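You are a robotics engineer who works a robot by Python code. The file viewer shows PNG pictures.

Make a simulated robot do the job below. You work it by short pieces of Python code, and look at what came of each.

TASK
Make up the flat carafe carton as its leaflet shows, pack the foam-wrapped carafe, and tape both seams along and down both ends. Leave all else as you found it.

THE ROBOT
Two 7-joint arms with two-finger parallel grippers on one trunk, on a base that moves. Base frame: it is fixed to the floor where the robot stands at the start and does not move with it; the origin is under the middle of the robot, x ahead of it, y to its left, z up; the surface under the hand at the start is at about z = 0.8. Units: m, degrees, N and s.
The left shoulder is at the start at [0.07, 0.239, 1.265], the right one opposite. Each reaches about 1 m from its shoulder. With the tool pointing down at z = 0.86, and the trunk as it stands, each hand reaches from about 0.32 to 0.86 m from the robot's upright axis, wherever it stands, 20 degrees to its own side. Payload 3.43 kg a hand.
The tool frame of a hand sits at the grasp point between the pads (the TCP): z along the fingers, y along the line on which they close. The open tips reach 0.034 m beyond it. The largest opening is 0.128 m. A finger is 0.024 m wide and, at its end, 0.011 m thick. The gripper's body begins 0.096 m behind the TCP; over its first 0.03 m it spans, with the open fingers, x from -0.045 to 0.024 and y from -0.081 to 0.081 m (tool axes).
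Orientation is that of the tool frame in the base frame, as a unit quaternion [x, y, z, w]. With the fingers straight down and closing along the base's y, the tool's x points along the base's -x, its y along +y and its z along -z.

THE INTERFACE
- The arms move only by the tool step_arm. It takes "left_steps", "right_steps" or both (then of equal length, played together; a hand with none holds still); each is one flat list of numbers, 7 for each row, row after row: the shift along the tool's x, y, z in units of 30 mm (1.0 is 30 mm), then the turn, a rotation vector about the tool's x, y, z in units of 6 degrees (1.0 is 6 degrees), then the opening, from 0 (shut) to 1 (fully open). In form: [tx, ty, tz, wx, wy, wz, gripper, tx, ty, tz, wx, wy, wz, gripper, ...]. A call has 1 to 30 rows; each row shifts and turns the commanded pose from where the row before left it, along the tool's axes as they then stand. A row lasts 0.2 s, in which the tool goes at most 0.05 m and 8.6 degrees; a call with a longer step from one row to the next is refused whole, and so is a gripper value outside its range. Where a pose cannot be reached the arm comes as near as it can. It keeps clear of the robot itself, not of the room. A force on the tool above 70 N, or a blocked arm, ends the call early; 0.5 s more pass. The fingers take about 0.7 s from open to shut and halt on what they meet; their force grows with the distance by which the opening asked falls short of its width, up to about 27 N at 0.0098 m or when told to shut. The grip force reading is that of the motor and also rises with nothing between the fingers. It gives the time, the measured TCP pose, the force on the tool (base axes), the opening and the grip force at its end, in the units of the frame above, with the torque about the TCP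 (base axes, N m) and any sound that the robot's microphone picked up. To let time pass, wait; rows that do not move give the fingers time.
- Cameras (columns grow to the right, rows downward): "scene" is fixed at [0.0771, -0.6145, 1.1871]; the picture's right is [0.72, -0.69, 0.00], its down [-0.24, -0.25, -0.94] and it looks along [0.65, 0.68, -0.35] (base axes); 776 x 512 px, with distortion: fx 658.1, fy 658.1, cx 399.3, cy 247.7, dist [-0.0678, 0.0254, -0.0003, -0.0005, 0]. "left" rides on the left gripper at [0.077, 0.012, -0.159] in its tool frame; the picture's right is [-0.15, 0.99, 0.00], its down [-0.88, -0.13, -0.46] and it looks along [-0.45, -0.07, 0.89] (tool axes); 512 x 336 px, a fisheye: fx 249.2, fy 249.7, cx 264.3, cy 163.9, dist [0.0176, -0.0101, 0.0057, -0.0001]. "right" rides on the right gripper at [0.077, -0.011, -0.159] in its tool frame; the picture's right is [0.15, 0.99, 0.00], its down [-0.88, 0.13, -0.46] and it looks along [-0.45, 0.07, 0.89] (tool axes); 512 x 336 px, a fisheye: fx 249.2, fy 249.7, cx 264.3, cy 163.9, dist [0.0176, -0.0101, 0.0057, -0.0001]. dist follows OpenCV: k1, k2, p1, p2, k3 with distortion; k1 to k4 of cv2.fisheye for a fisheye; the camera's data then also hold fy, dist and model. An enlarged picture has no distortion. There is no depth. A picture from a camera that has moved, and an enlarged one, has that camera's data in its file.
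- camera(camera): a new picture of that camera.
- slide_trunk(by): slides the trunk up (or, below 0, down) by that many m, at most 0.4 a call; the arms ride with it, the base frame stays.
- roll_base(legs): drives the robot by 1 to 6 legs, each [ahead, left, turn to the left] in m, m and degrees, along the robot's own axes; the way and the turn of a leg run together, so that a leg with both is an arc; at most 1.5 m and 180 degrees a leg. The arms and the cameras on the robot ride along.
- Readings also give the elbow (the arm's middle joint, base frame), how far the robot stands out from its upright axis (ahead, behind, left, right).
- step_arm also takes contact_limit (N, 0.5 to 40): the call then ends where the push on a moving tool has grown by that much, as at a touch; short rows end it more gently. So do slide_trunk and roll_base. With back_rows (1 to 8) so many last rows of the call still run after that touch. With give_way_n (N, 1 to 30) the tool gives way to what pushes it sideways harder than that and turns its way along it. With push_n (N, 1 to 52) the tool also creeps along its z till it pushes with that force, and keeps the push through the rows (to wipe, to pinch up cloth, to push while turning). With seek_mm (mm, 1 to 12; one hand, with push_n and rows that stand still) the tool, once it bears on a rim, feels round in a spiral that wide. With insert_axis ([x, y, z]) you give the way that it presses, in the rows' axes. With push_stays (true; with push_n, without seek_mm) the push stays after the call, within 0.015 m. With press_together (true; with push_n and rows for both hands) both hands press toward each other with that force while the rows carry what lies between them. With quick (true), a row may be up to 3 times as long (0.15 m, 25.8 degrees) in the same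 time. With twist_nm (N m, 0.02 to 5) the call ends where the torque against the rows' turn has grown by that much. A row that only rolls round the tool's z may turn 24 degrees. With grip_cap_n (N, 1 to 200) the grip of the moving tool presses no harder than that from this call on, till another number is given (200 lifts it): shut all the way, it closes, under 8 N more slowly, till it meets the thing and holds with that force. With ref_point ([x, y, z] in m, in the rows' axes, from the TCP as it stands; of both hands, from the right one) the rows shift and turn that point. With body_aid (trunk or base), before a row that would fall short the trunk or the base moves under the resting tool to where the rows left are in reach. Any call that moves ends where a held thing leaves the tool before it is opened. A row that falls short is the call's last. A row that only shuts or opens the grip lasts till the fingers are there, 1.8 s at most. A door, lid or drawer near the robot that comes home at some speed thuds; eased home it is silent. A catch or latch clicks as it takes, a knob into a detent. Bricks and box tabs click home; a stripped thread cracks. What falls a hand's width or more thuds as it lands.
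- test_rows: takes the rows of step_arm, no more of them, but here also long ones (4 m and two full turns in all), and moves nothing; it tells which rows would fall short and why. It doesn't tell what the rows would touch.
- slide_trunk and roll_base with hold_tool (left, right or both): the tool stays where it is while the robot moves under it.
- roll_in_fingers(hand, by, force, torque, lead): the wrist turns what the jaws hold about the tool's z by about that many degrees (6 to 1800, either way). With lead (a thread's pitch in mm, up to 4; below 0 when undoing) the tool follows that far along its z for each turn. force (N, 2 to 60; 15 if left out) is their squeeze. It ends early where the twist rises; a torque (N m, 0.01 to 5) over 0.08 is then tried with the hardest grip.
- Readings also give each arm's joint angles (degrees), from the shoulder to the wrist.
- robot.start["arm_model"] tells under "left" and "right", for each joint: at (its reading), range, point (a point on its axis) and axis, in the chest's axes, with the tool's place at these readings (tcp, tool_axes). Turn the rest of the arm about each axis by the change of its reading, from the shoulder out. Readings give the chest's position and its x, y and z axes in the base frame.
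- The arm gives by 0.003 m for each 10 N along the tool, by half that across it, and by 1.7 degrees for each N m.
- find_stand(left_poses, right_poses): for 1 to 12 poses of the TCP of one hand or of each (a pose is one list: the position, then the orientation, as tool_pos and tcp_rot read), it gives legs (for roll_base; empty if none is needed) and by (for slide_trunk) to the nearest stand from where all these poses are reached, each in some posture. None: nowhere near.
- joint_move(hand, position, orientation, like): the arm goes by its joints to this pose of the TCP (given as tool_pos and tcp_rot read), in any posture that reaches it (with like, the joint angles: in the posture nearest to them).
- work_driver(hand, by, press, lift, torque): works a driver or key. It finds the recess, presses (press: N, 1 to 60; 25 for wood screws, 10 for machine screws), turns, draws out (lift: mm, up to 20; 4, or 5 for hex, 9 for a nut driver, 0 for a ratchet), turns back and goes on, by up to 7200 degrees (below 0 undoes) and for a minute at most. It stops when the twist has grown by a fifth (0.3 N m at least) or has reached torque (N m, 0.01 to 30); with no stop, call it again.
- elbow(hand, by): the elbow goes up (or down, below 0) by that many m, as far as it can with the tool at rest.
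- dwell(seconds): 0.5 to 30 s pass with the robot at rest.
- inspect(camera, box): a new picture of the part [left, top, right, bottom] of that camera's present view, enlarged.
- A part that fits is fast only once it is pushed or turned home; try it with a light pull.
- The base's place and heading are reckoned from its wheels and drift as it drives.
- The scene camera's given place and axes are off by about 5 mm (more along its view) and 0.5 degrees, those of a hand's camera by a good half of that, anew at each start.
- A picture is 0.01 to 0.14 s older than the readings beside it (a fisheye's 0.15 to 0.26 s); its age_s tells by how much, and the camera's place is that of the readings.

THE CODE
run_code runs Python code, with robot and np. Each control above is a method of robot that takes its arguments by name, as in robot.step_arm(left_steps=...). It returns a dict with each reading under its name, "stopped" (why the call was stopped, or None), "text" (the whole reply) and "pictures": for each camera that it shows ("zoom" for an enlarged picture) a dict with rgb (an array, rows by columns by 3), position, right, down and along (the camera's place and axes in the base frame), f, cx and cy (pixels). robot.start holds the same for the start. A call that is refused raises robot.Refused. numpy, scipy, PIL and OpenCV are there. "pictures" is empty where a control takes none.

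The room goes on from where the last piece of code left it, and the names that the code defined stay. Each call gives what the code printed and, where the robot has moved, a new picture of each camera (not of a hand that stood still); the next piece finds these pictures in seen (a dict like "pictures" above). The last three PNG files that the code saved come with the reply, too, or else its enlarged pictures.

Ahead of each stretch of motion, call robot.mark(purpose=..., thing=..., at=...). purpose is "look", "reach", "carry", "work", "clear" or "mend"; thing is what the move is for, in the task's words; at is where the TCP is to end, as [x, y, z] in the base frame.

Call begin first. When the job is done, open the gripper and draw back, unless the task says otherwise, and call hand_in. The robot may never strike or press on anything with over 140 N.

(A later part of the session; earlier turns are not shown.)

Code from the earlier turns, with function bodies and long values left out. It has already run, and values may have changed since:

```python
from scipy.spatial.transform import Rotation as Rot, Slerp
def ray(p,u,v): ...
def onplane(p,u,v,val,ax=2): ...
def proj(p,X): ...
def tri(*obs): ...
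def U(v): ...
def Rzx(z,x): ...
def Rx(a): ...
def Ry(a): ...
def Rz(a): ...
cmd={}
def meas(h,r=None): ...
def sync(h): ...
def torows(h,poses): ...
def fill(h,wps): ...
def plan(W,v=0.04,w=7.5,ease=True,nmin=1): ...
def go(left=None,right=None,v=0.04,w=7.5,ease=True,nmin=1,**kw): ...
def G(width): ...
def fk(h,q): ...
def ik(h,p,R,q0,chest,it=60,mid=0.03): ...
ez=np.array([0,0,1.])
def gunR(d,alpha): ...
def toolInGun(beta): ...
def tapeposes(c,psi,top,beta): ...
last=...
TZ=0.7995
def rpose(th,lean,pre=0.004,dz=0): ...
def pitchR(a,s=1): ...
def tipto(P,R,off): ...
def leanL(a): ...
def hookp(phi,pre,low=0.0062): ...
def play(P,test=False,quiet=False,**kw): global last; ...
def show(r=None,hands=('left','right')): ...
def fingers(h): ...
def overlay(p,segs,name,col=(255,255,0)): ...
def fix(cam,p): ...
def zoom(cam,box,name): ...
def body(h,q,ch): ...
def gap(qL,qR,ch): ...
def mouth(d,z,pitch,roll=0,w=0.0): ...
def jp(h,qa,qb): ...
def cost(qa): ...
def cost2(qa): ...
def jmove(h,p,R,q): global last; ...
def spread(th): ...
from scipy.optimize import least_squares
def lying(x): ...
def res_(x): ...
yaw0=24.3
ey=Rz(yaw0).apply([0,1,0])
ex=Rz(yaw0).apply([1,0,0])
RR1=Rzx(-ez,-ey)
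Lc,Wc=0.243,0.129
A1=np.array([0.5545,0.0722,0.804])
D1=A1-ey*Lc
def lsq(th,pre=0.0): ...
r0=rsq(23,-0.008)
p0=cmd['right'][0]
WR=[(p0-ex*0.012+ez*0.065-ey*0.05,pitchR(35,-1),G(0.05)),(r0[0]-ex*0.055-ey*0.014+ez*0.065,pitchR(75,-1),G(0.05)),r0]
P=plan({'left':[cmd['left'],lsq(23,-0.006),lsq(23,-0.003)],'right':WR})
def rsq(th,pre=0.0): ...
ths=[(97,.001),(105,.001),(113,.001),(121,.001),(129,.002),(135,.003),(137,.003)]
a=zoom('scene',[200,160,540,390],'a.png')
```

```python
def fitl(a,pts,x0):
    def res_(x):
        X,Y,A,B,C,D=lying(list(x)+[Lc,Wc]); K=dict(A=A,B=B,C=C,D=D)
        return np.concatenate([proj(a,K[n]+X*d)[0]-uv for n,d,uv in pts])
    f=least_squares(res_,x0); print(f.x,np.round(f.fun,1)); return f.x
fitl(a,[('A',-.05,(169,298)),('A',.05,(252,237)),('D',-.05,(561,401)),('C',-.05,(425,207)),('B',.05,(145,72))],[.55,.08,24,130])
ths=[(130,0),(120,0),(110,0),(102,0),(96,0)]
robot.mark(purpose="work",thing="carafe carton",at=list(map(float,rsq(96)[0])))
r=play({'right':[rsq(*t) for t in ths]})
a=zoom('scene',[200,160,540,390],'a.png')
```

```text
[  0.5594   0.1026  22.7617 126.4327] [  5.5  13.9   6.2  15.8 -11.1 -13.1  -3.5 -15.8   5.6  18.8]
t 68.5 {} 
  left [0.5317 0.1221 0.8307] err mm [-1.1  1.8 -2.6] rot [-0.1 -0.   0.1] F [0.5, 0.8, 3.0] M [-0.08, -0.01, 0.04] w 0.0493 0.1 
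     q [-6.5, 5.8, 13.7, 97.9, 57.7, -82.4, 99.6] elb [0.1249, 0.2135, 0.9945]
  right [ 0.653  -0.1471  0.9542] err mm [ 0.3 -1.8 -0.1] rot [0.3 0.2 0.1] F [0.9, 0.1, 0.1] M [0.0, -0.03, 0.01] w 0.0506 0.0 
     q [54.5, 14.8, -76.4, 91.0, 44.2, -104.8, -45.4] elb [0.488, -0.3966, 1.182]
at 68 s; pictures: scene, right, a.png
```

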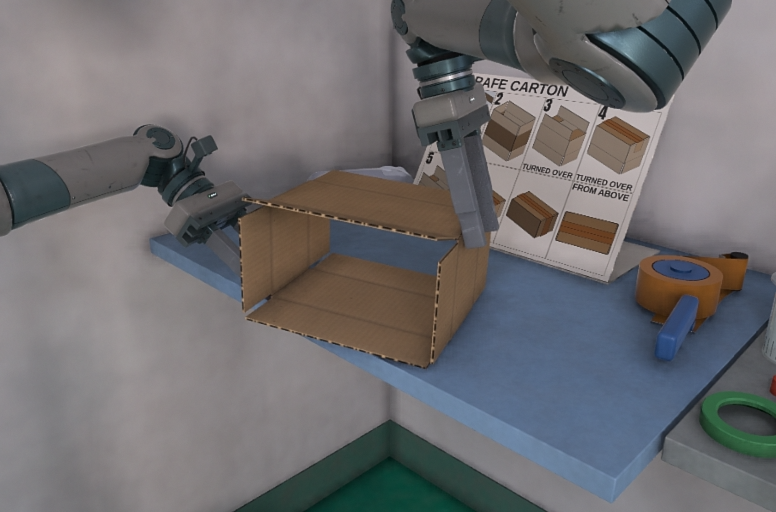

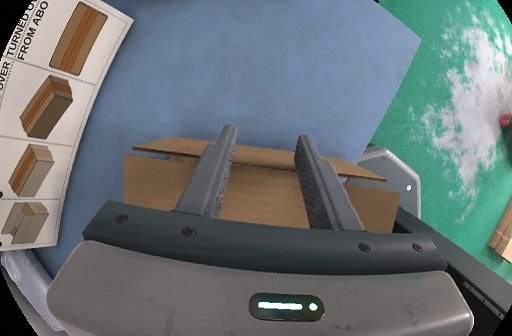

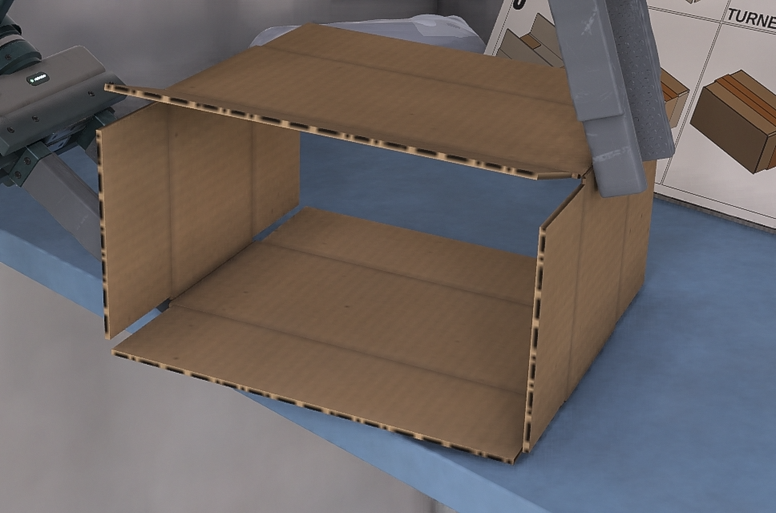

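```python
ths=[(88,0),(80,-0.002),(74,-0.004)]
robot.mark(purpose="clear",thing="carafe carton",at=list(map(float,rsq(74)[0])))
r=play({'right':[rsq(*t) for t in ths]})
a=zoom('scene',[200,160,540,390],'a.png')
```

```text
t 69.8 {} 
  left [0.5316 0.1221 0.8307] err mm [-1.2  1.8 -2.6] rot [-0.1 -0.   0.1] F [0.1, 1.5, 1.3] M [0.02, -0.01, 0.04] w 0.0493 0.0 
     q [-6.5, 5.8, 13.6, 97.9, 57.7, -82.4, 99.6] elb [0.1249, 0.2135, 0.9945]
  right [ 0.6757 -0.1971  0.9482] err mm [ 0.8 -2.7 -1.2] rot [-0.1  0.3 -0.2] F [0.8, -0.2, -0.6] M [0.02, 0.04, 0.03] w 0.0506 0.1 
     q [54.7, 20.2, -74.6, 90.0, 46.1, -100.7, -50.8] elb [0.4852, -0.4343, 1.1903]
at 70 s; pictures: scene, right, a.png
```

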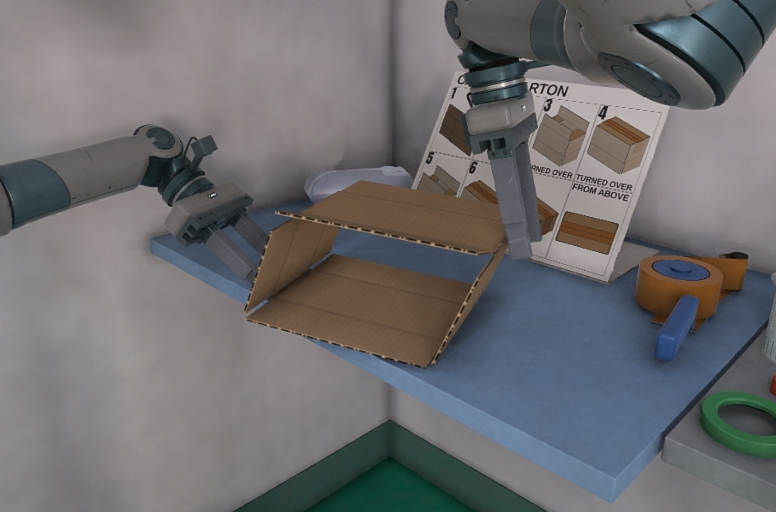

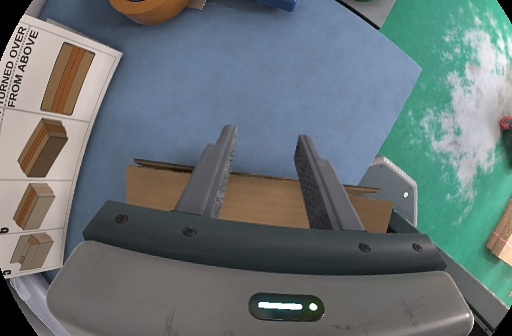

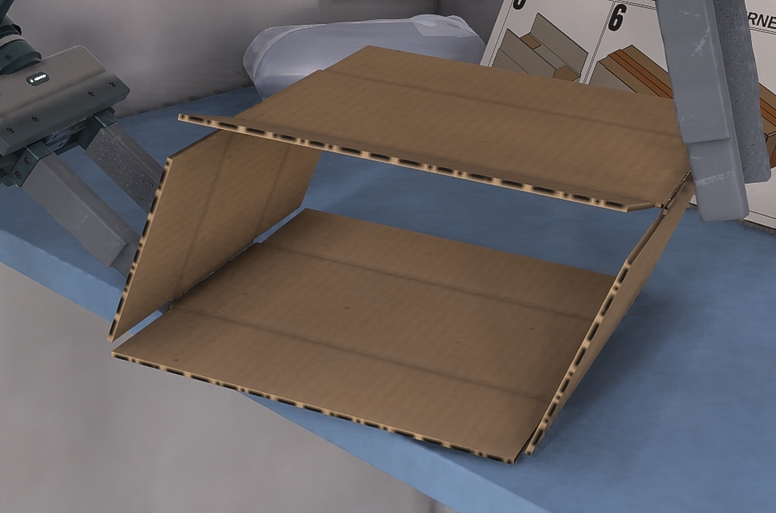

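```python
b=zoom('scene',[480,215,550,275],'b.png')
c=zoom('right',[180,110,370,230],'c.png')
def res_(x):
    X,Y,A,B,C,D=lying(list(x)+[Lc,Wc]); up=ez*0.004
    pts=[(C-X*.0525+up*.5,(663,207)),(B+X*.1165+up-Y*.003,(368,45)),(B+X*.0525+up,(321,70)),(D-X*.1165+Y*.003-ez*.001,(514,459)),(A-X*.1165-Y*.003-ez*.001,(112,353)),(A+X*.1165-Y*.003-ez*.001,(306,208))]
    return np.concatenate([proj(a,p)[0]-uv for p,uv in pts])
f=least_squares(res_,[0.549,0.071,26,60]); print(f.x,np.round(f.fun,1)); print(lying(list(f.x)+[Lc,Wc]))
p,R=meas('right'); print(p+R.apply([-0.012,0,0.015]))
```

```text
[ 0.5592  0.0994 23.5642 67.4168] [ -8.  -11.8   2.5  14.3   1.1  14.1  -4.3 -13.2   7.    9.9   4.6  13.9]
(array([0.9166, 0.3998, 0.    ]), array([-0.3998,  0.9166,  0.    ]), array([0.5592, 0.0994, 0.804 ]), array([0.579 , 0.054 , 0.9231]), array([ 0.6762, -0.1688,  0.9231]), array([ 0.6564, -0.1234,  0.804 ]))
[ 0.6724 -0.1899  0.9307]
at 70 s; pictures: b.png, c.png
```

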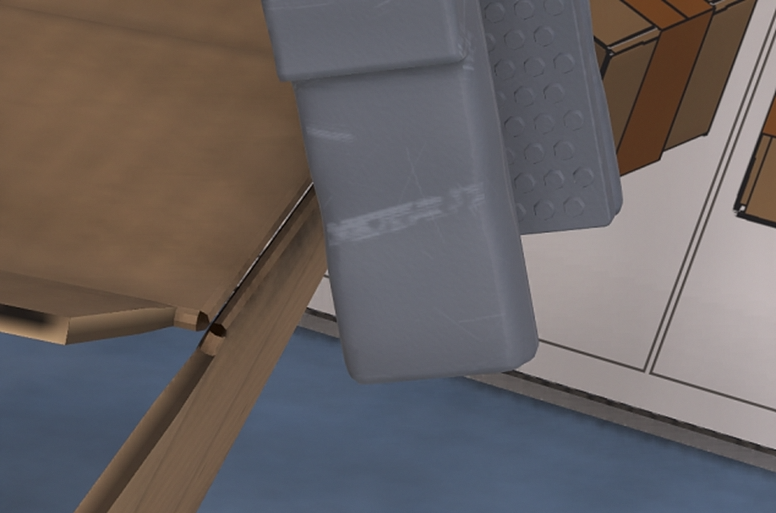

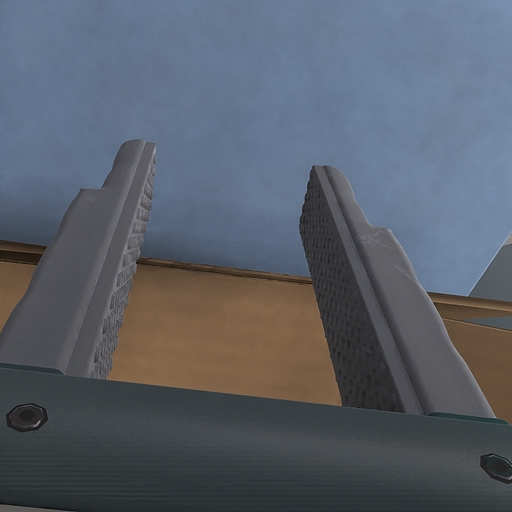

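```python
def lying2(x):
    ax,ay,yw,th,rl=x; X=Rz(yw).apply([1,0,0]); Q=Rz(yw)*Rx(rl); Y=Q.apply([0,1,0]); Z=Q.apply([0,0,1]); t=np.radians(th)
    A=np.array([ax,ay,0.8040+Lc*np.sin(np.radians(rl))]); D=A-Y*Lc; v=(-Y*np.cos(t)+Z*np.sin(t))*Wc
    return X,Y,A,A+v,D+v,D
def res_(x):
    X,Y,A,B,C,D=lying2(x); up=ez*0.004
    pts=[(C-X*.0525+up*.5,(663,207)),(B+X*.1165+up-Y*.003,(368,45)),(B+X*.0525+up,(321,70)),(D-X*.1165+Y*.003-ez*.001,(514,459)),(A-X*.1165-Y*.003-ez*.001,(112,353)),(A+X*.1165-Y*.003-ez*.001,(306,208))]
    return np.concatenate([proj(a,p)[0]-uv for p,uv in pts])
f=least_squares(res_,[0.549,0.071,26,60,0]); print(f.x,np.round(f.fun,1)); X,Y,A,B,C,D=lying2(f.x); print(A,B,C,D)
print('C in tool',R.inv().apply(C-p))
overlay(c,[(C-X*.05,C+X*.05)],'c.png')
```

```text
[ 0.548   0.0885 24.2395 70.0763  3.5414] [ 0.6 -0.9  1.1 -0.3 -0.4 -1.  -0.5  0.2 -0.1 -0.5 -0.7  2.2]
[0.548  0.0885 0.819 ] [0.5691 0.0416 0.9373] [ 0.6687 -0.1795  0.9223] [ 0.6476 -0.1327  0.804 ]
C in tool [-0.0247 -0.0009  0.0204]
at 70 s; pictures: c.png
```

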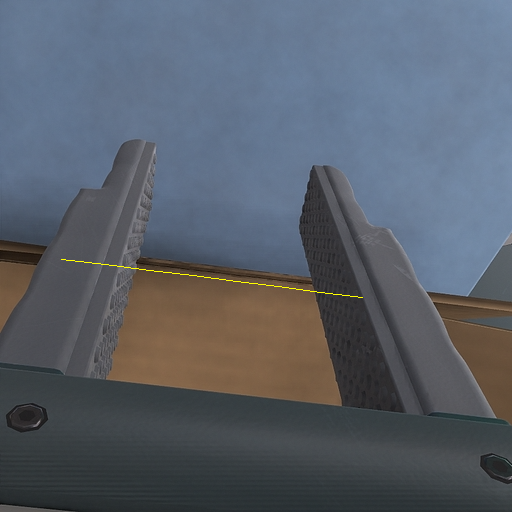

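```python
D1=np.array([0.647,-0.134,0.804])
def rov(th):
    # fingertips' inner edge on the right short wall, 0.02 below its top corner
    t=np.radians(th); v=-ey*np.cos(t)+ez*np.sin(t); n=-ey*np.sin(t)-ez*np.cos(t)
    lean=np.interp(th,[70,90,130,160],[14,12,8,0]); Q=Rot.from_rotvec(-ex*np.radians(lean))*RR1
    p1=tipto(D1+v*Wc-ey*0.003,Q,[-0.012,0,0.016]); p2=tipto(D1+v*(Wc-0.018)+n*0.004,Q,[-0.012,0,0.034])
    s=np.clip((th-95)/10,0,1)
    return (p1*(1-s)+p2*s,Q,G(0.05))
robot.mark(purpose="work",thing="carafe carton",at=list(map(float,rov(157)[0])))
pl,Rl,_=cmd['left']; back=Rl.apply([0,0,-1])
ths=[70,80,92,104,116,126,132,133,134,136,142,149,154,157,157]
L_=[(pl,Rl,G(0.05))]*7+[(pl+back*0.02+ey*0.004,Rl,G(0.05)),(pl+back*0.06+ey*0.015,Rl,G(0.04)),(pl+back*0.10+ey*0.025,Rl,G(0.03)),(pl+back*0.125+ey*0.03,Rl,G(0.02))]
L_+=[L_[-1]]*4
print('left wrist',L_[-1][0]+back*0.245)
r=play({'left':L_,'right':[rov(t) for t in ths]})
a=zoom('scene',[170,190,510,400],'a.png')
```

```text
left wrist [0.4013 0.4116 1.0636]
t 73.6 {} 
  left [0.4795 0.2372 0.9093] err mm [-0.7  0.4 -1.8] rot [-0.  -0.3  0.1] F [0.2, 0.0, -0.2] M [-0.01, 0.02, -0.02] w 0.02 0.1 
     q [-12.1, 15.9, 24.7, 107.9, 70.9, -92.2, 103.5] elb [0.0851, 0.2916, 1.0156]
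  right [ 0.6104 -0.0543  0.8848] err mm [ 0.1 -1.5 -0.4] rot [-0.2 -0.1 -0.1] F [-0.1, 0.4, -0.7] M [-0.01, 0.02, -0.01] w 0.0506 0.0 
     q [46.7, 9.2, -73.8, 84.3, 46.1, -92.3, -46.5] elb [0.4557, -0.3546, 1.1331]
at 74 s; pictures: scene, right, left, a.png
```

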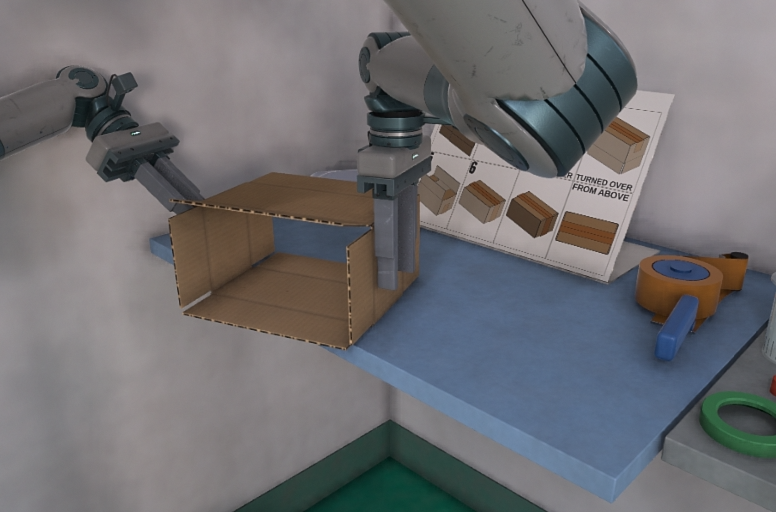

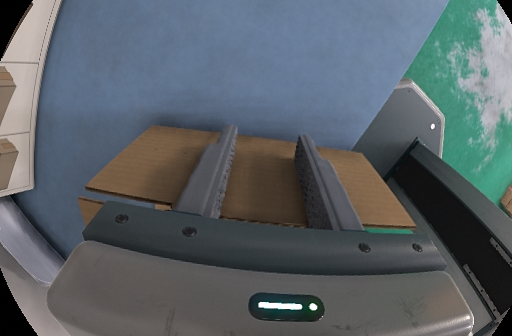

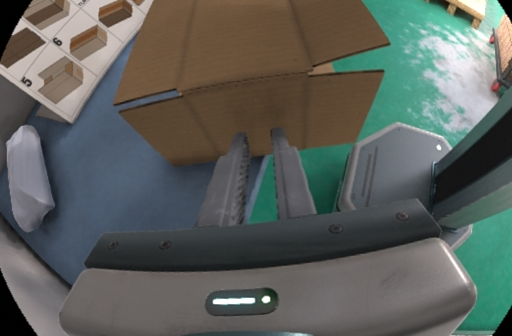

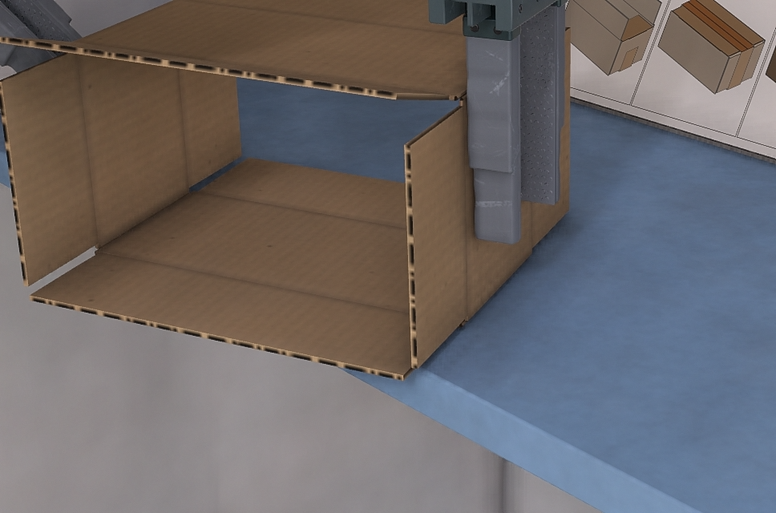

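```python
print(last['stands out'],last['robot x, y, heading'])
def res_(x):
    X,Y,A,B,C,D=lying2(x); up=ez*0.004
    pts=[(C-X*.0525+up*.5,(464,99)),(D-X*.1165+Y*.003-ez*.001,(404,376)),(A-X*.1165-Y*.003-ez*.001,(31,298)),(A+X*.1165-Y*.003-ez*.001,(248,158)),(D-X*.0525-ez*.001,(464,325)),(A-X*.0525,(96,249))]
    return np.concatenate([proj(a,p)[0]-uv for p,uv in pts])
f=least_squares(res_,[0.52,0.15,26,90,0]); print(f.x,np.round(f.fun,1)); X,Y,A,B,C,D=lying2(f.x); print(A,B,C,D,(A+C)/2)
sr=fix('right',seen['right']); print('table edge',onplane(sr,352,150,TZ),onplane(sr,447,3,TZ))
```

```text
[0.609, 0.299, 0.547, 0.351] [0.0726, -0.0748, -0.0]
[ 0.5094  0.1808 24.3692 89.0695  0.5577] [-0.   0.3  1.9  1.   0.3 -1.7  0.   0.8 -2.5 -0.7  0.2  1.1]
[0.5094 0.1808 0.8064] [0.5108 0.1778 0.9353] [ 0.611  -0.0436  0.933 ] [ 0.6097 -0.0405  0.804 ] [0.5602 0.0686 0.8697]
table edge [ 0.5184 -0.0872  0.7995] [ 0.5262 -0.2942  0.7995]
at 74 s; pictures: none, as the robot has not moved
```

```python
def wallchk(P):
    if 'left' in P:
        m=max((p-R.apply([0,0,0.245]))[1] for p,R,g in P['left'])
        assert m<0.37, 'left wrist near wall %.3f'%m
_play=play
def play(P,**kw):
    wallchk(P); return _play(P,**kw)
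A1=np.array([0.5094,0.1808,0.804])
pc=A1+ey*0.004; pc[2]=0.85
lp=tipto(pc,leanL(35),[0.012,0,0.034])
robot.mark(purpose="mend",thing="carafe carton",at=list(map(float,lp-ey*0.17)))
pr,Rr,_=cmd['right']
go([(lp+ey*0.012,leanL(35),G(0.05)),(lp,None,None),(lp-ey*0.17,None,None)],[(pr,Rr,None),(pr,Rr,None),(pr-ey*0.17,Rr,None)],v=0.025)
a=zoom('scene',[220,160,560,400],'a.png')
```

```text
Traceback (most recent call last):
  File "code59", line 14, in <module>
    go([(lp+ey*0.012,leanL(35),G(0.05)),(lp,None,None),(lp-ey*0.17,None,None)],[(pr,Rr,None),(pr,Rr,None),(pr-ey*0.17,Rr,None)],v=0.025)
    ~~^^^^^^^^^^^^^^^^^^^^^^^^^^^^^^^^^^^^^^^^^^^^^^^^^^^^^^^^^^^^^^^^^^^^^^^^^^^^^^^^^^^^^^^^^^^^^^^^^^^^^^^^^^^^^^^^^^^^^^^^^^^^^^^^^^
  File "code9", line 83, in go
    return play(plan(W,v,w,ease,nmin),**kw)
  File "code59", line 8, in play
    wallchk(P); return _play(P,**kw)
    ~~~~~~~^^^
  File "code59", line 5, in wallchk
    assert m<0.37, 'left wrist near wall %.3f'%m
           ^^^^^^
AssertionError: left wrist near wall 0.403
at 74 s; pictures: none, as the robot has not moved
```

```python
def wallchk(P):
    if 'left' in P:
        wy=lambda p,R:(p-R.apply([0,0,0.245]))[1]
        m=max(wy(p,R) for p,R,g in P['left'])
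        assert m<max(0.36,wy(*cmd['left'][:2])), 'left wrist near wall %.3f'%m
go([(lp+ey*0.012,leanL(35),G(0.05)),(lp,None,None),(lp-ey*0.17,None,None)],[(pr,Rr,None),(pr,Rr,None),(pr-ey*0.17,Rr,None)],v=0.025)
a=zoom('scene',[220,160,560,400],'a.png')
```

```text
t 77.2 {} 
  left [0.5657 0.0567 0.8662] err mm [ 0.1  0.5 -4.8] rot [-0.  -0.1 -0.1] F [0.6, 1.4, -0.3] M [-0.02, 0.02, -0.01] w 0.0497 0.0 
     q [0.3, 3.0, 0.1, 107.1, 34.4, -90.4, 120.1] elb [0.1776, 0.1823, 0.993]
  right [ 0.6809 -0.2092  0.8839] err mm [ 0.6 -1.5 -1.3] rot [-0.1 -0.1 -0.1] F [0.5, -1.3, 0.7] M [0.03, -0.01, -0.05] w 0.0506 0.2 
     q [49.0, 23.1, -69.4, 81.8, 52.0, -86.7, -61.4] elb [0.4534, -0.4583, 1.1604]
at 77 s; pictures: scene, right, left, a.png
```

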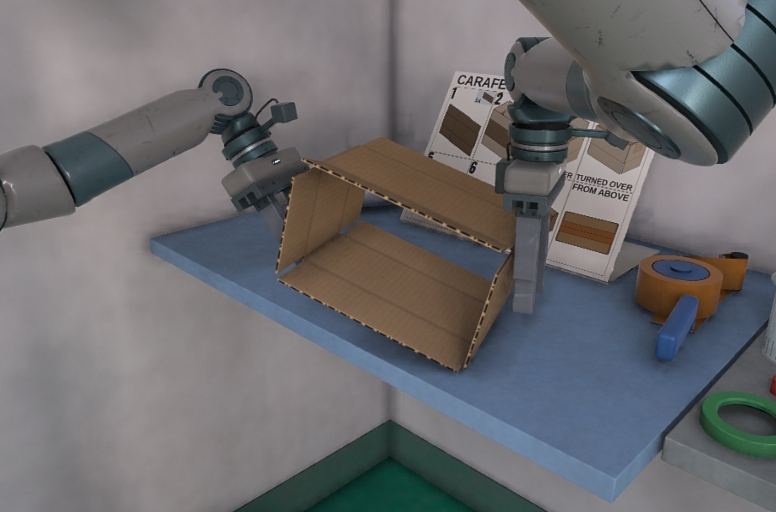

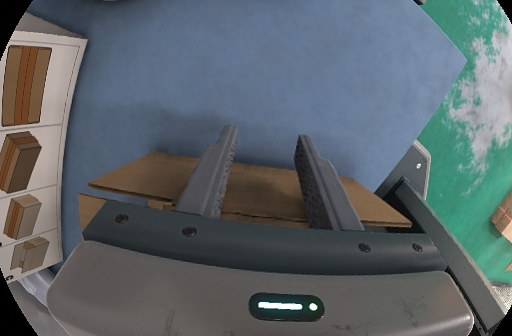

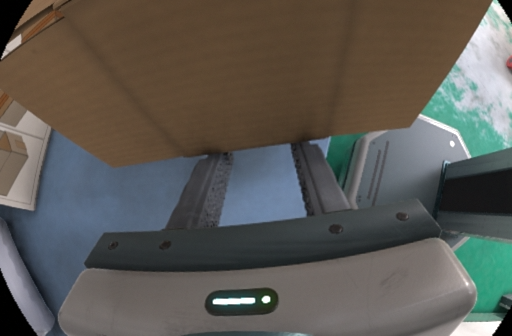

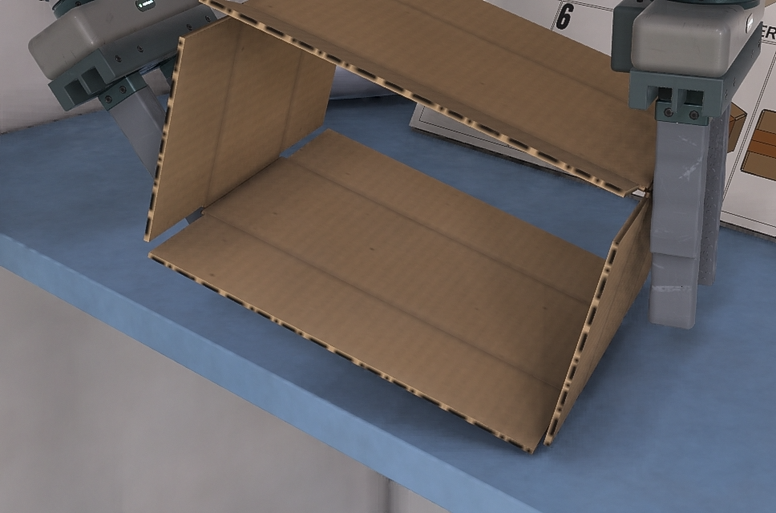

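```python
pl,Rl,_=cmd['left']; pr,Rr,_=cmd['right']
robot.mark(purpose="clear",thing="carafe carton",at=list(map(float,pl+ey*0.04-ez*0.02)))
go([(pl+ey*0.006-ez*0.027,None,None),(pl+ey*0.02-ez*0.03,None,None),(pl+ey*0.04-ez*0.02,leanL(30),None)],[(pr,Rr,None),(pr-ey*0.01,Rr,None),(pr-ey*0.04-ex*0.03+ez*0.01,pitchR(85,-1),None)],v=0.015)
a=zoom('scene',[220,160,560,400],'a.png')
```

```text
t 79.3 {} 
  left [0.5479 0.0932 0.8481] err mm [-1.3  0.5 -2.9] rot [-0.1 -0.3  0. ] F [0.1, -0.7, -0.4] M [-0.02, -0.01, -0.03] w 0.0497 0.1 
     q [-1.4, 5.7, 0.9, 106.9, 32.9, -91.2, 119.2] elb [0.1635, 0.2063, 0.9971]
  right [ 0.67   -0.2574  0.8945] err mm [ 0.6 -0.9 -0.7] rot [ 0.2 -0.  -0. ] F [-0.3, -0.6, -0.5] M [0.01, -0.01, 0.01] w 0.0506 0.0 
     q [46.2, 31.6, -67.3, 90.9, 51.3, -82.7, -61.6] elb [0.4218, -0.5166, 1.1675]
at 79 s; pictures: scene, right, left, a.png
```

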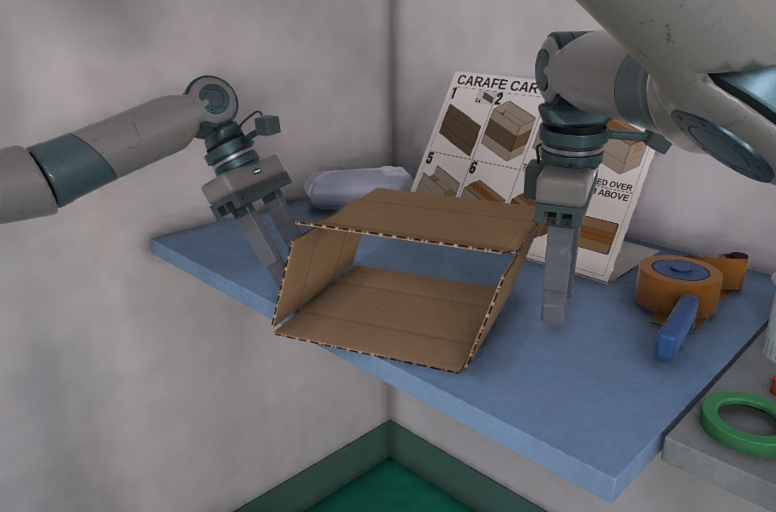

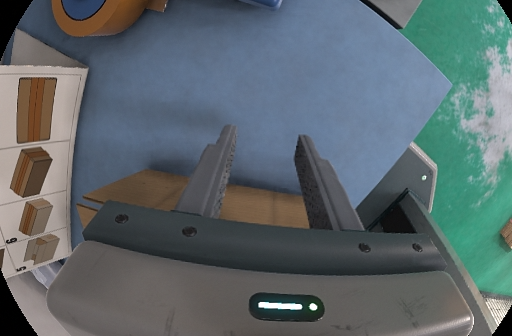

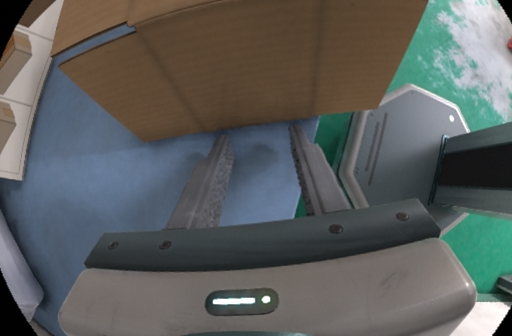

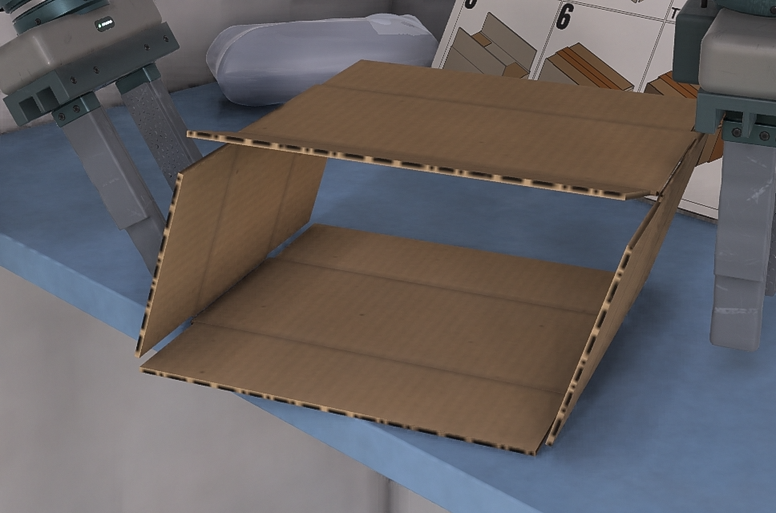

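```python
def res_(x):
    X,Y,A,B,C,D=lying2(x); up=ez*0.004
    pts=[(C-X*.0525+up*.5,(660,195)),(B+X*.1165+up-Y*.003,(361,60)),(B+X*.0525+up,(316,85)),(D-X*.1165+Y*.003-ez*.001,(536,451)),(A-X*.1165-Y*.003-ez*.001,(141,369)),(A+X*.1165-Y*.003-ez*.001,(317,224))]
    return np.concatenate([proj(a,p)[0]-uv for p,uv in pts])
f=least_squares(res_,[0.549,0.071,26,60,0]); print(f.x,np.round(f.fun,1)); X,Y,A,B,C,D=lying2(f.x); print(A,B,C,D)
```

```text
[ 0.5665  0.0558 24.1871 72.6019  0.0187] [-0.9 -1.7  1.3 -0.8  1.8 -1.2  0.3  0.9 -0.5  0.4 -2.   1.9]
[0.5665 0.0558 0.8041] [0.5823 0.0205 0.9272] [ 0.6819 -0.2011  0.9271] [ 0.6661 -0.1659  0.804 ]
at 79 s; pictures: none, as the robot has not moved
```

```python
yaw0=24.2; ey=Rz(yaw0).apply([0,1,0]); ex=Rz(yaw0).apply([1,0,0]); RL0=Rzx(-ez,-ey)
A1=np.array([0.5665,0.0558,0.804]); D1=A1-ey*Lc
RP=pitchR(0,-1); sP=0.11   # pinch this far from corner C
def pinch(th,dx=0,dz=0):
    t=np.radians(th); return D1+(-ey*np.cos(t)+ez*np.sin(t))*Wc+ey*sP+ex*(-0.0525+0.011+dx)+ez*(0.002+dz)
p0=cmd['right'][0]
WR=[(p0-ex*0.11-ey*0.005+ez*0.035,pitchR(42,-1),G(0.06)),(pinch(72.6,-0.14,0.012)-ey*0.02,pitchR(6,-1),G(0.065)),(pinch(72.6,-0.10,0.01),RP,G(0.065)),(pinch(72.6,0,0.008),RP,G(0.065))]
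psi=35; eL=Rz(psi).apply([1,0,0]); eW=Rz(psi).apply([0,1,0])
BC_=np.array([0.685,-0.09,0])
Rst=Rz(psi-90-yaw0)*pitchR(90,-1)
pst=BC_-eW*0.066-eL*(Lc/2-sP)+ez*(TZ+0.1165+0.0415)
WT=WR+[(pinch(t),RP,0) for t in (90,120,158,120,90)]+[(pinch(90)+ez*0.07,Rz(-20)*pitchR(35,-1),0),(pst+ez*0.03,Rst,0),(pst,Rst,0)]
go(right=WT,test=True)
for p,R,g in plan({'right':WR})['right']:
    t=p+R.apply([-0.012,-g*0.064-0.011,0.034])-D1; t2=p+R.apply([-0.012,g*0.064+0.011,0.034])-D1; print(np.round([t@ex,t@ey,t[2]+0.804,t2@ex,t2[2]+0.804],3),end=' | ')
```

```text
right hand would fall short: row 14 (row 14: the arm would meet the robot's body; short by 0.013 m and 6.0 degrees; another posture of the arm reaches the last pose; with body_aid the robot looks for a place from which the rows are in reach)
[-0.003 -0.078  0.87  -0.075  0.86 ] | [-0.019 -0.087  0.881 -0.09   0.863] | [-0.035 -0.092  0.894 -0.106  0.866] | [-0.051 -0.092  0.907 -0.119  0.87 ] | [-0.066 -0.088  0.919 -0.13   0.873] | [-0.081 -0.082  0.931 -0.14   0.875] | [-0.098 -0.073  0.942 -0.15   0.878] | [-0.115 -0.052  0.952 -0.159  0.881] | [-0.13  -0.02   0.962 -0.165  0.885] | [-0.141  0.015  0.97  -0.166  0.889] | [-0.145  0.049  0.978 -0.16   0.892] | [-0.133  0.074  0.982 -0.138  0.895] | [-0.096  0.086  0.982 -0.096  0.895] | [-0.059  0.09   0.981 -0.059  0.894] | [-0.024  0.087  0.981 -0.024  0.894] | [-0.007  0.083  0.981 -0.007  0.894] |
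at 79 s; pictures: scene
```

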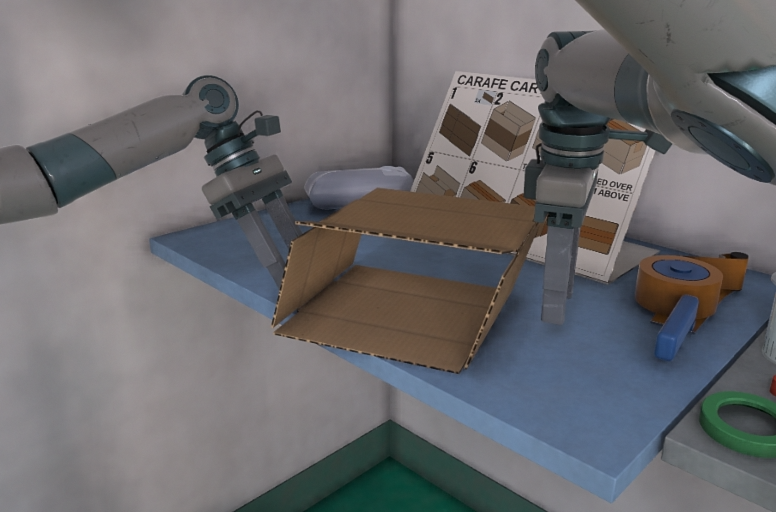

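```python
sP=0.07
WR=[(p0-ex*0.135-ey*0.005+ez*0.035,pitchR(42,-1),G(0.06)),(pinch(72.6,-0.145,0.012)-ey*0.015,pitchR(6,-1),G(0.065)),(pinch(72.6,-0.10,0.01),RP,G(0.065)),(pinch(72.6,0,0.008),RP,G(0.065))]
pst=BC_-eW*0.066-eL*(Lc/2-sP)+ez*(TZ+0.1165+0.0415)
WT=WR+[(pinch(t),RP,0) for t in (90,120,158,120,90)]+[(pinch(90)+ez*0.07,Rz(-20)*pitchR(35,-1),0),(pst+ez*0.03,Rst,0),(pst,Rst,0)]
r=go(right=WT,test=True)
if 'every row' in r['text']:
    pc=A1+ey*0.008; pc[2]=TZ+0.017
    lp=tipto(pc,leanL(30),[0.012,0,0.034])
    robot.mark(purpose="reach",thing="carafe carton",at=list(map(float,pinch(72.6))))
    go([(lp+ey*0.004+ez*0.002,leanL(30),None)]+[(lp,None,None)]*3,WR)
    play({'right':[(pinch(72.6,0,0.007),RP,G(0.04)),(pinch(72.6,0,0.003),RP,G(0.015)),(pinch(72.6,0,0),RP,0),(pinch(72.6,0,0),RP,0)]})
```

```text
right hand would fall short: row 15 (row 15: the arm would meet the robot's body; short by 0.014 m and 7.0 degrees; another posture of the arm reaches the last pose; with body_aid the robot looks for a place from which the rows are in reach)
at 79 s; pictures: scene
```

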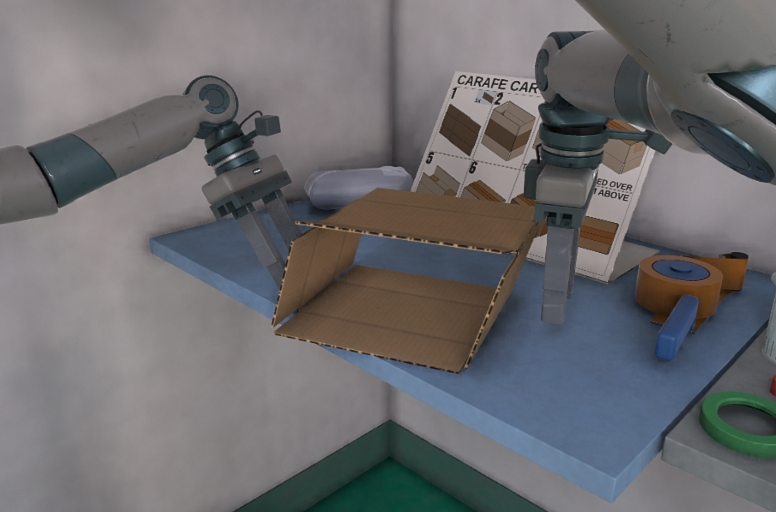

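```python
sP=0.09
WR=[(p0-ex*0.135-ey*0.005+ez*0.035,pitchR(42,-1),G(0.06)),(pinch(72.6,-0.145,0.012)-ey*0.015,pitchR(6,-1),G(0.065)),(pinch(72.6,-0.10,0.01),RP,G(0.065)),(pinch(72.6,0,0.008),RP,G(0.065))]
pst=BC_-eW*0.066-eL*(Lc/2-sP)+ez*(TZ+0.1165+0.0415)
WT=WR+[(pinch(t),RP,0) for t in (90,120,158,120,90)]+[(pinch(90)+ez*0.07,Rz(-20)*pitchR(35,-1),0),(pst+ez*0.03,Rst,0),(pst,Rst,0)]
pc=A1+ey*0.008; pc[2]=TZ+0.017
lp=tipto(pc,leanL(30),[0.012,0,0.034])
lw=(np.array([0.66,0.2,0.99]),leanL(25),G(0.03))
r=go([(lp,leanL(30),None)]*5+[lw]*7,WT,test=True)
if 'every row' in r['text']:
    robot.mark(purpose="reach",thing="carafe carton",at=list(map(float,pinch(72.6))))
    go([(lp+ey*0.004+ez*0.002,leanL(30),None)]+[(lp,None,None)]*3,WR)
    play({'right':[(pinch(72.6,0,0.007),RP,G(0.04)),(pinch(72.6,0,0.003),RP,G(0.015)),(pinch(72.6,0,0),RP,0),(pinch(72.6,0,0),RP,0)]})
```

```text
every row is in reach
t 84.0 {} 
  left [0.551  0.0898 0.8378] err mm [-1.   1.7 -2.1] rot [-0.2 -0.2  0.1] F [1.1, 0.0, -0.8] M [0.02, 0.01, -0.01] w 0.0497 0.1 
     q [-1.0, 5.1, 0.4, 104.8, 32.3, -89.6, 118.5] elb [0.166, 0.2007, 0.993]
  right [ 0.6057 -0.1378  0.9352] err mm [-1.5 -1.8 -1.9] rot [-0.  -0.1 -0.3] F [0.4, 0.2, 0.0] M [0.01, 0.01, 0.03] w 0.0635 0.1 
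     q [-14.8, -3.2, -9.4, 98.8, -76.6, 16.3, -19.7] elb [0.0619, -0.2862, 0.9983]
t 85.0 {} 
  left [0.5508 0.0897 0.8381] err mm [-1.2  1.6 -1.8] rot [-0.2 -0.2  0. ] F [0.6, -0.6, -0.3] M [0.04, 0.01, -0.02] w 0.0497 0.0 
     q [-1.0, 5.1, 0.4, 104.8, 32.3, -89.6, 118.4] elb [0.166, 0.2007, 0.993]
  right [ 0.6083 -0.1381  0.9296] err mm [ 1.1 -2.1  0.5] rot [ 0.   0.1 -0.3] F [0.3, -1.8, 4.5] M [0.02, 0.08, -0.03] w 0.0033 27.2 
     q [-14.5, -4.1, -8.2, 97.4, -75.4, 17.8, -21.6] elb [0.0649, -0.2828, 0.9999]
at 85 s; pictures: scene, right, left
```

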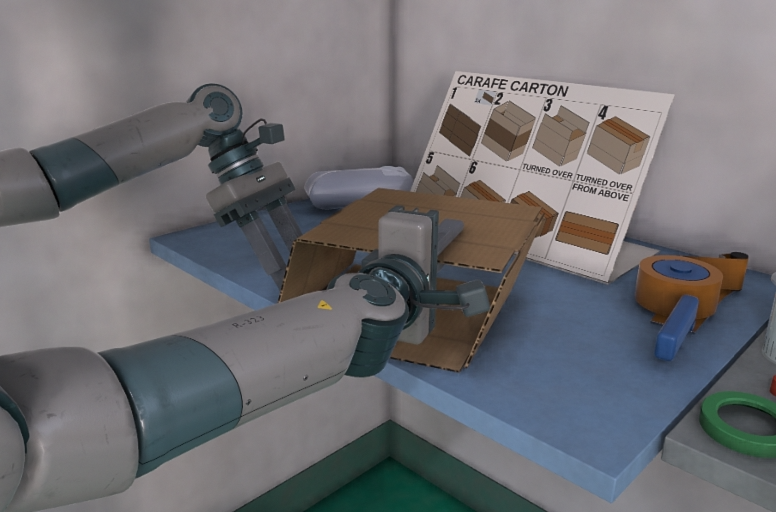

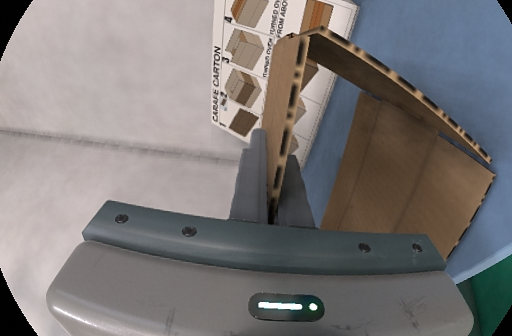

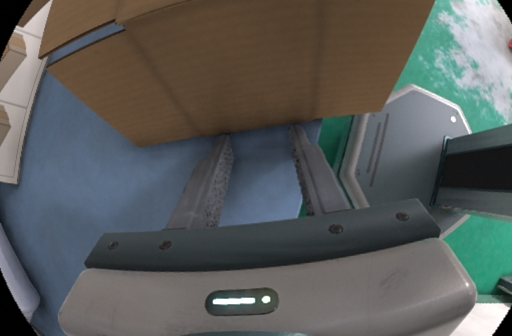

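```python
robot.mark(purpose="work",thing="carafe carton",at=list(map(float,pinch(110))))
play({'right':[(pinch(t,0,0),RP,0) for t in (77,85,94,103,110)]})
```

```text
t 87.1 {} 
  left [0.5509 0.0897 0.8378] err mm [-1.1  1.6 -2.1] rot [-0.1 -0.2  0.1] F [0.4, 1.6, -0.5] M [0.05, 0.03, 0.04] w 0.0497 0.1 
     q [-1.0, 5.1, 0.4, 104.7, 32.2, -89.6, 118.5] elb [0.166, 0.2007, 0.993]
  right [ 0.5758 -0.0629  0.9282] err mm [ 2.5 -2.4  1. ] rot [-0.2 -0.1 -0.4] F [-0.1, -0.3, 3.7] M [0.08, 0.03, -0.12] w 0.0033 27.1 
     q [-17.5, -7.9, -16.0, 96.5, -59.7, 12.2, -43.2] elb [0.0457, -0.249, 1.0104]
at 87 s; pictures: scene, right
```

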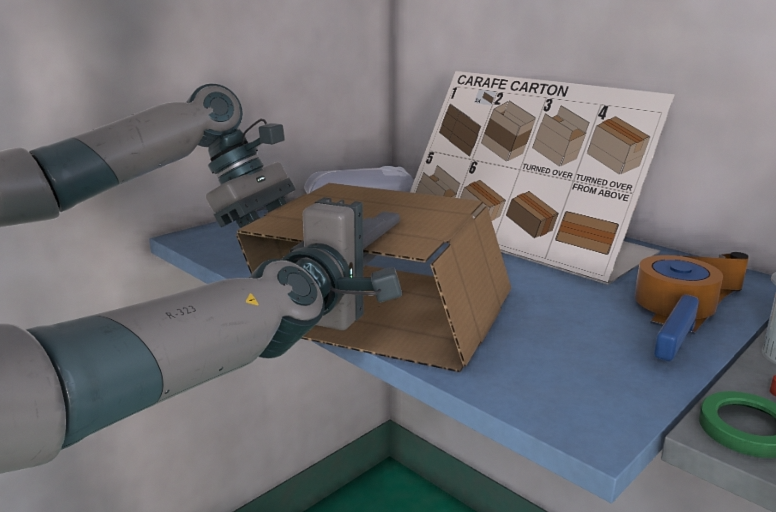

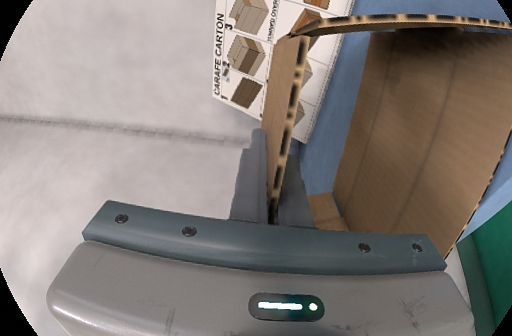

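```python
pl,Rl,_=cmd['left']; back=Rl.apply([0,0,-1])
robot.mark(purpose="clear",thing="carafe carton",at=list(map(float,lw[0])))
go(left=[(pl+back*0.08+ey*0.02+ex*0.02,leanL(29),None),lw],quiet=True)
robot.mark(purpose="work",thing="carafe carton",at=list(map(float,pinch(158))))
play({'right':[(pinch(t,0,0),RP,0) for t in (116,126,137,147,154,158,158)]})
play({'right':[(pinch(t,0,0),RP,0) for t in (153,142,128,114,101)]+[(pinch(93,0,0.006),RP,0),(pinch(91,0,0.02),RP,0),(pinch(90,0,0.03),RP,0)]})
```

```text
t 93.2 {} 
  left [0.6559 0.197  0.9872] err mm [-4.1 -3.  -2.8] rot [ 0.  -0.2 -0.2] F [0.6, 0.7, 0.7] M [0.03, 0.02, 0.02] w 0.0318 0.0 
     q [20.4, 24.2, -5.5, 101.8, 48.9, -102.4, 132.6] elb [0.308, 0.3351, 1.0673]
  right [0.5526 0.0014 0.8772] err mm [10.3 -6.9 22.9] rot [ 0.9 -1.4 -0.7] F [9.6, -20.1, 54.6] M [0.0, 0.52, 0.05] w 0.0414 27.2 
     q [-14.1, -7.8, -26.1, 81.3, -0.1, 19.8, -102.8] elb [0.0652, -0.2441, 1.0031]
t 95.8 {} 
  left [0.6584 0.1972 0.9866] err mm [-1.6 -2.8 -3.4] rot [-0.1 -0.3 -0.1] F [-0.8, -0.3, -0.4] M [0.0, 0.01, 0.01] w 0.0318 0.1 
     q [20.3, 24.3, -5.4, 102.2, 49.0, -102.7, 132.8] elb [0.3049, 0.335, 1.0644]
  right [ 0.5935 -0.1045  0.965 ] err mm [ 2.1 -3.7 -0. ] rot [-0.1  0.  -0.1] F [0.1, 0.2, -0.9] M [-0.04, 0.03, 0.0] w 0.0029 27.0 
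     q [-13.6, 4.7, -23.8, 104.4, 2.7, 0.1, -94.1] elb [0.0653, -0.3413, 0.9959]
at 96 s; pictures: scene, right, left
```

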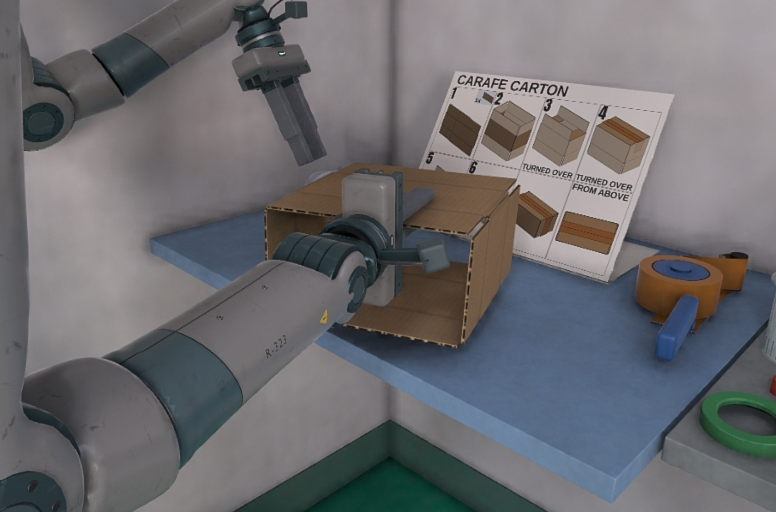

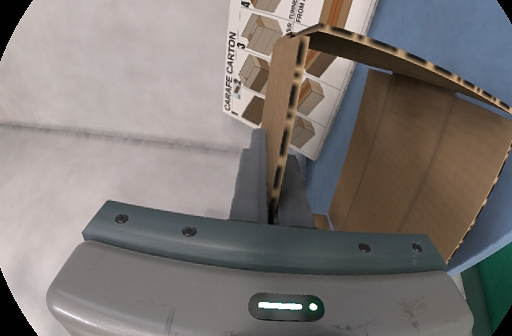

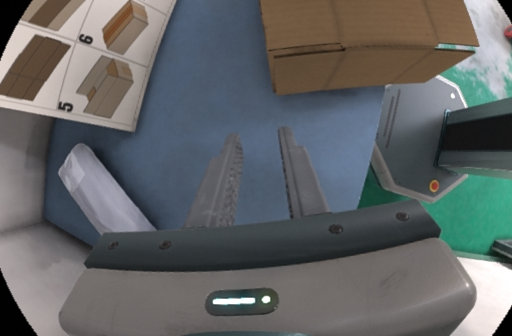

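```python
print(last['text'][-300:])
a=zoom('scene',[250,150,540,360],'a.png')
b=zoom('left',[250,0,490,110],'b.png')
```

```text
rn about the tool's z of: [360.0, -240.0]
trunk travel left (down, up): [-0.901, 0.039]
robot x, y, heading: [0.0726, -0.0748, -0.0]
stands out: [0.638, 0.299, 0.487, 0.327]
chest position: [0.0719, -0.0762, 1.4202]
chest axes: [[1.0, -0.0031, -0.0024], [0.0031, 1.0, -0.0009], [0.0024, 0.0008, 1.0]]
at 96 s; pictures: a.png, b.png
```

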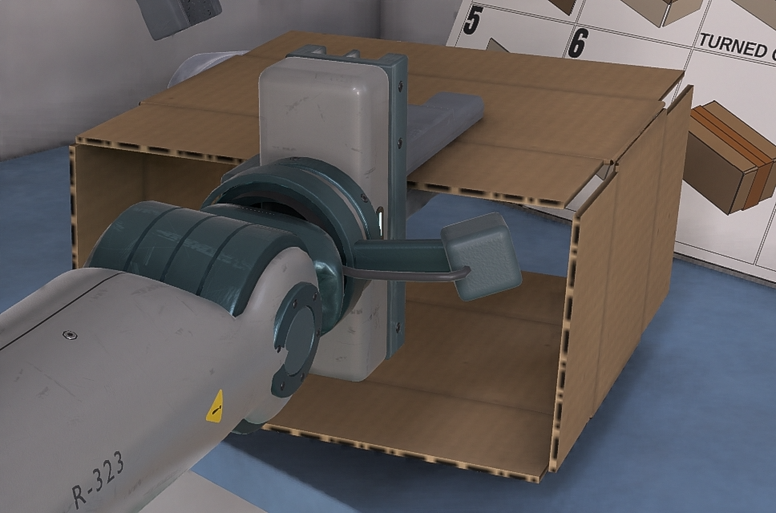

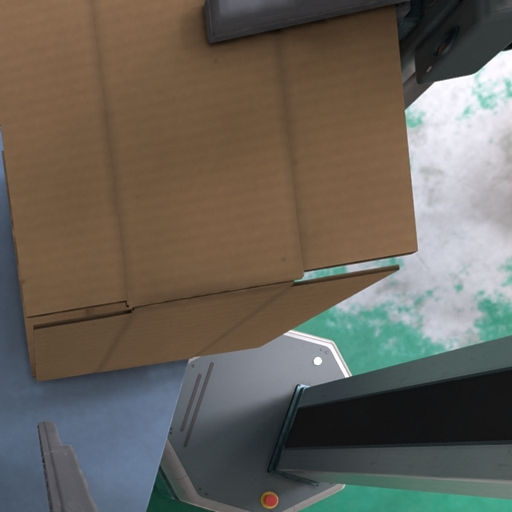

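```python
pst=BC_-eW*0.066-eL*(Lc/2-sP)+ez*(TZ+0.1165+0.0415)
# tube corners in tool frame (x=-ey, y=down, z=ex)
TC=np.array([[x-(0.025 if y>0.1 else 0),y,z] for x in (sP+0.004,sP-Lc-0.004) for y in (-0.002,0.133) for z in (-0.075,0.158)])
p0=cmd['right'][0]; sl=Slerp([0,1],Rot.concatenate([RP,Rst]))
mid=(p0+pst)/2; mid[2]=1.055
WR=[(mid,sl(0.5),0),(pst+ez*0.008,Rst,0)]
P=plan({'right':WR})
lo=[(p+R.apply(TC))[:,2].min() for p,R,g in P['right']]; print(np.round(lo,3), max((p+R.apply(TC))[:,0].max() for p,R,g in P['right']),max((p+R.apply(TC))[:,1].max() for p,R,g in P['right']))
r=play(P,test=True)
if min(lo)>0.805 and 'every' in r['text']:
    robot.mark(purpose="carry",thing="carafe carton",at=list(map(float,pst)))
    play(P)
    go(right=[(pst-ez*0.008,Rst,0)],v=0.002,ease=False,contact_limit=3)
```

```text
[0.834 0.837 0.84  0.841 0.842 0.841 0.84  0.839 0.837 0.835 0.832 0.829
 0.825 0.821 0.816 0.81  0.808] 0.8308611458274913 0.12802515496234462
right hand would fall short: row 15, 16, 17 (row 15: the arm would meet the robot's body; short by 0.018 m and 7.0 degrees; another posture of the arm reaches the last pose; with body_aid the robot looks for a place from which the rows are in reach)
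at 96 s; pictures: scene
```

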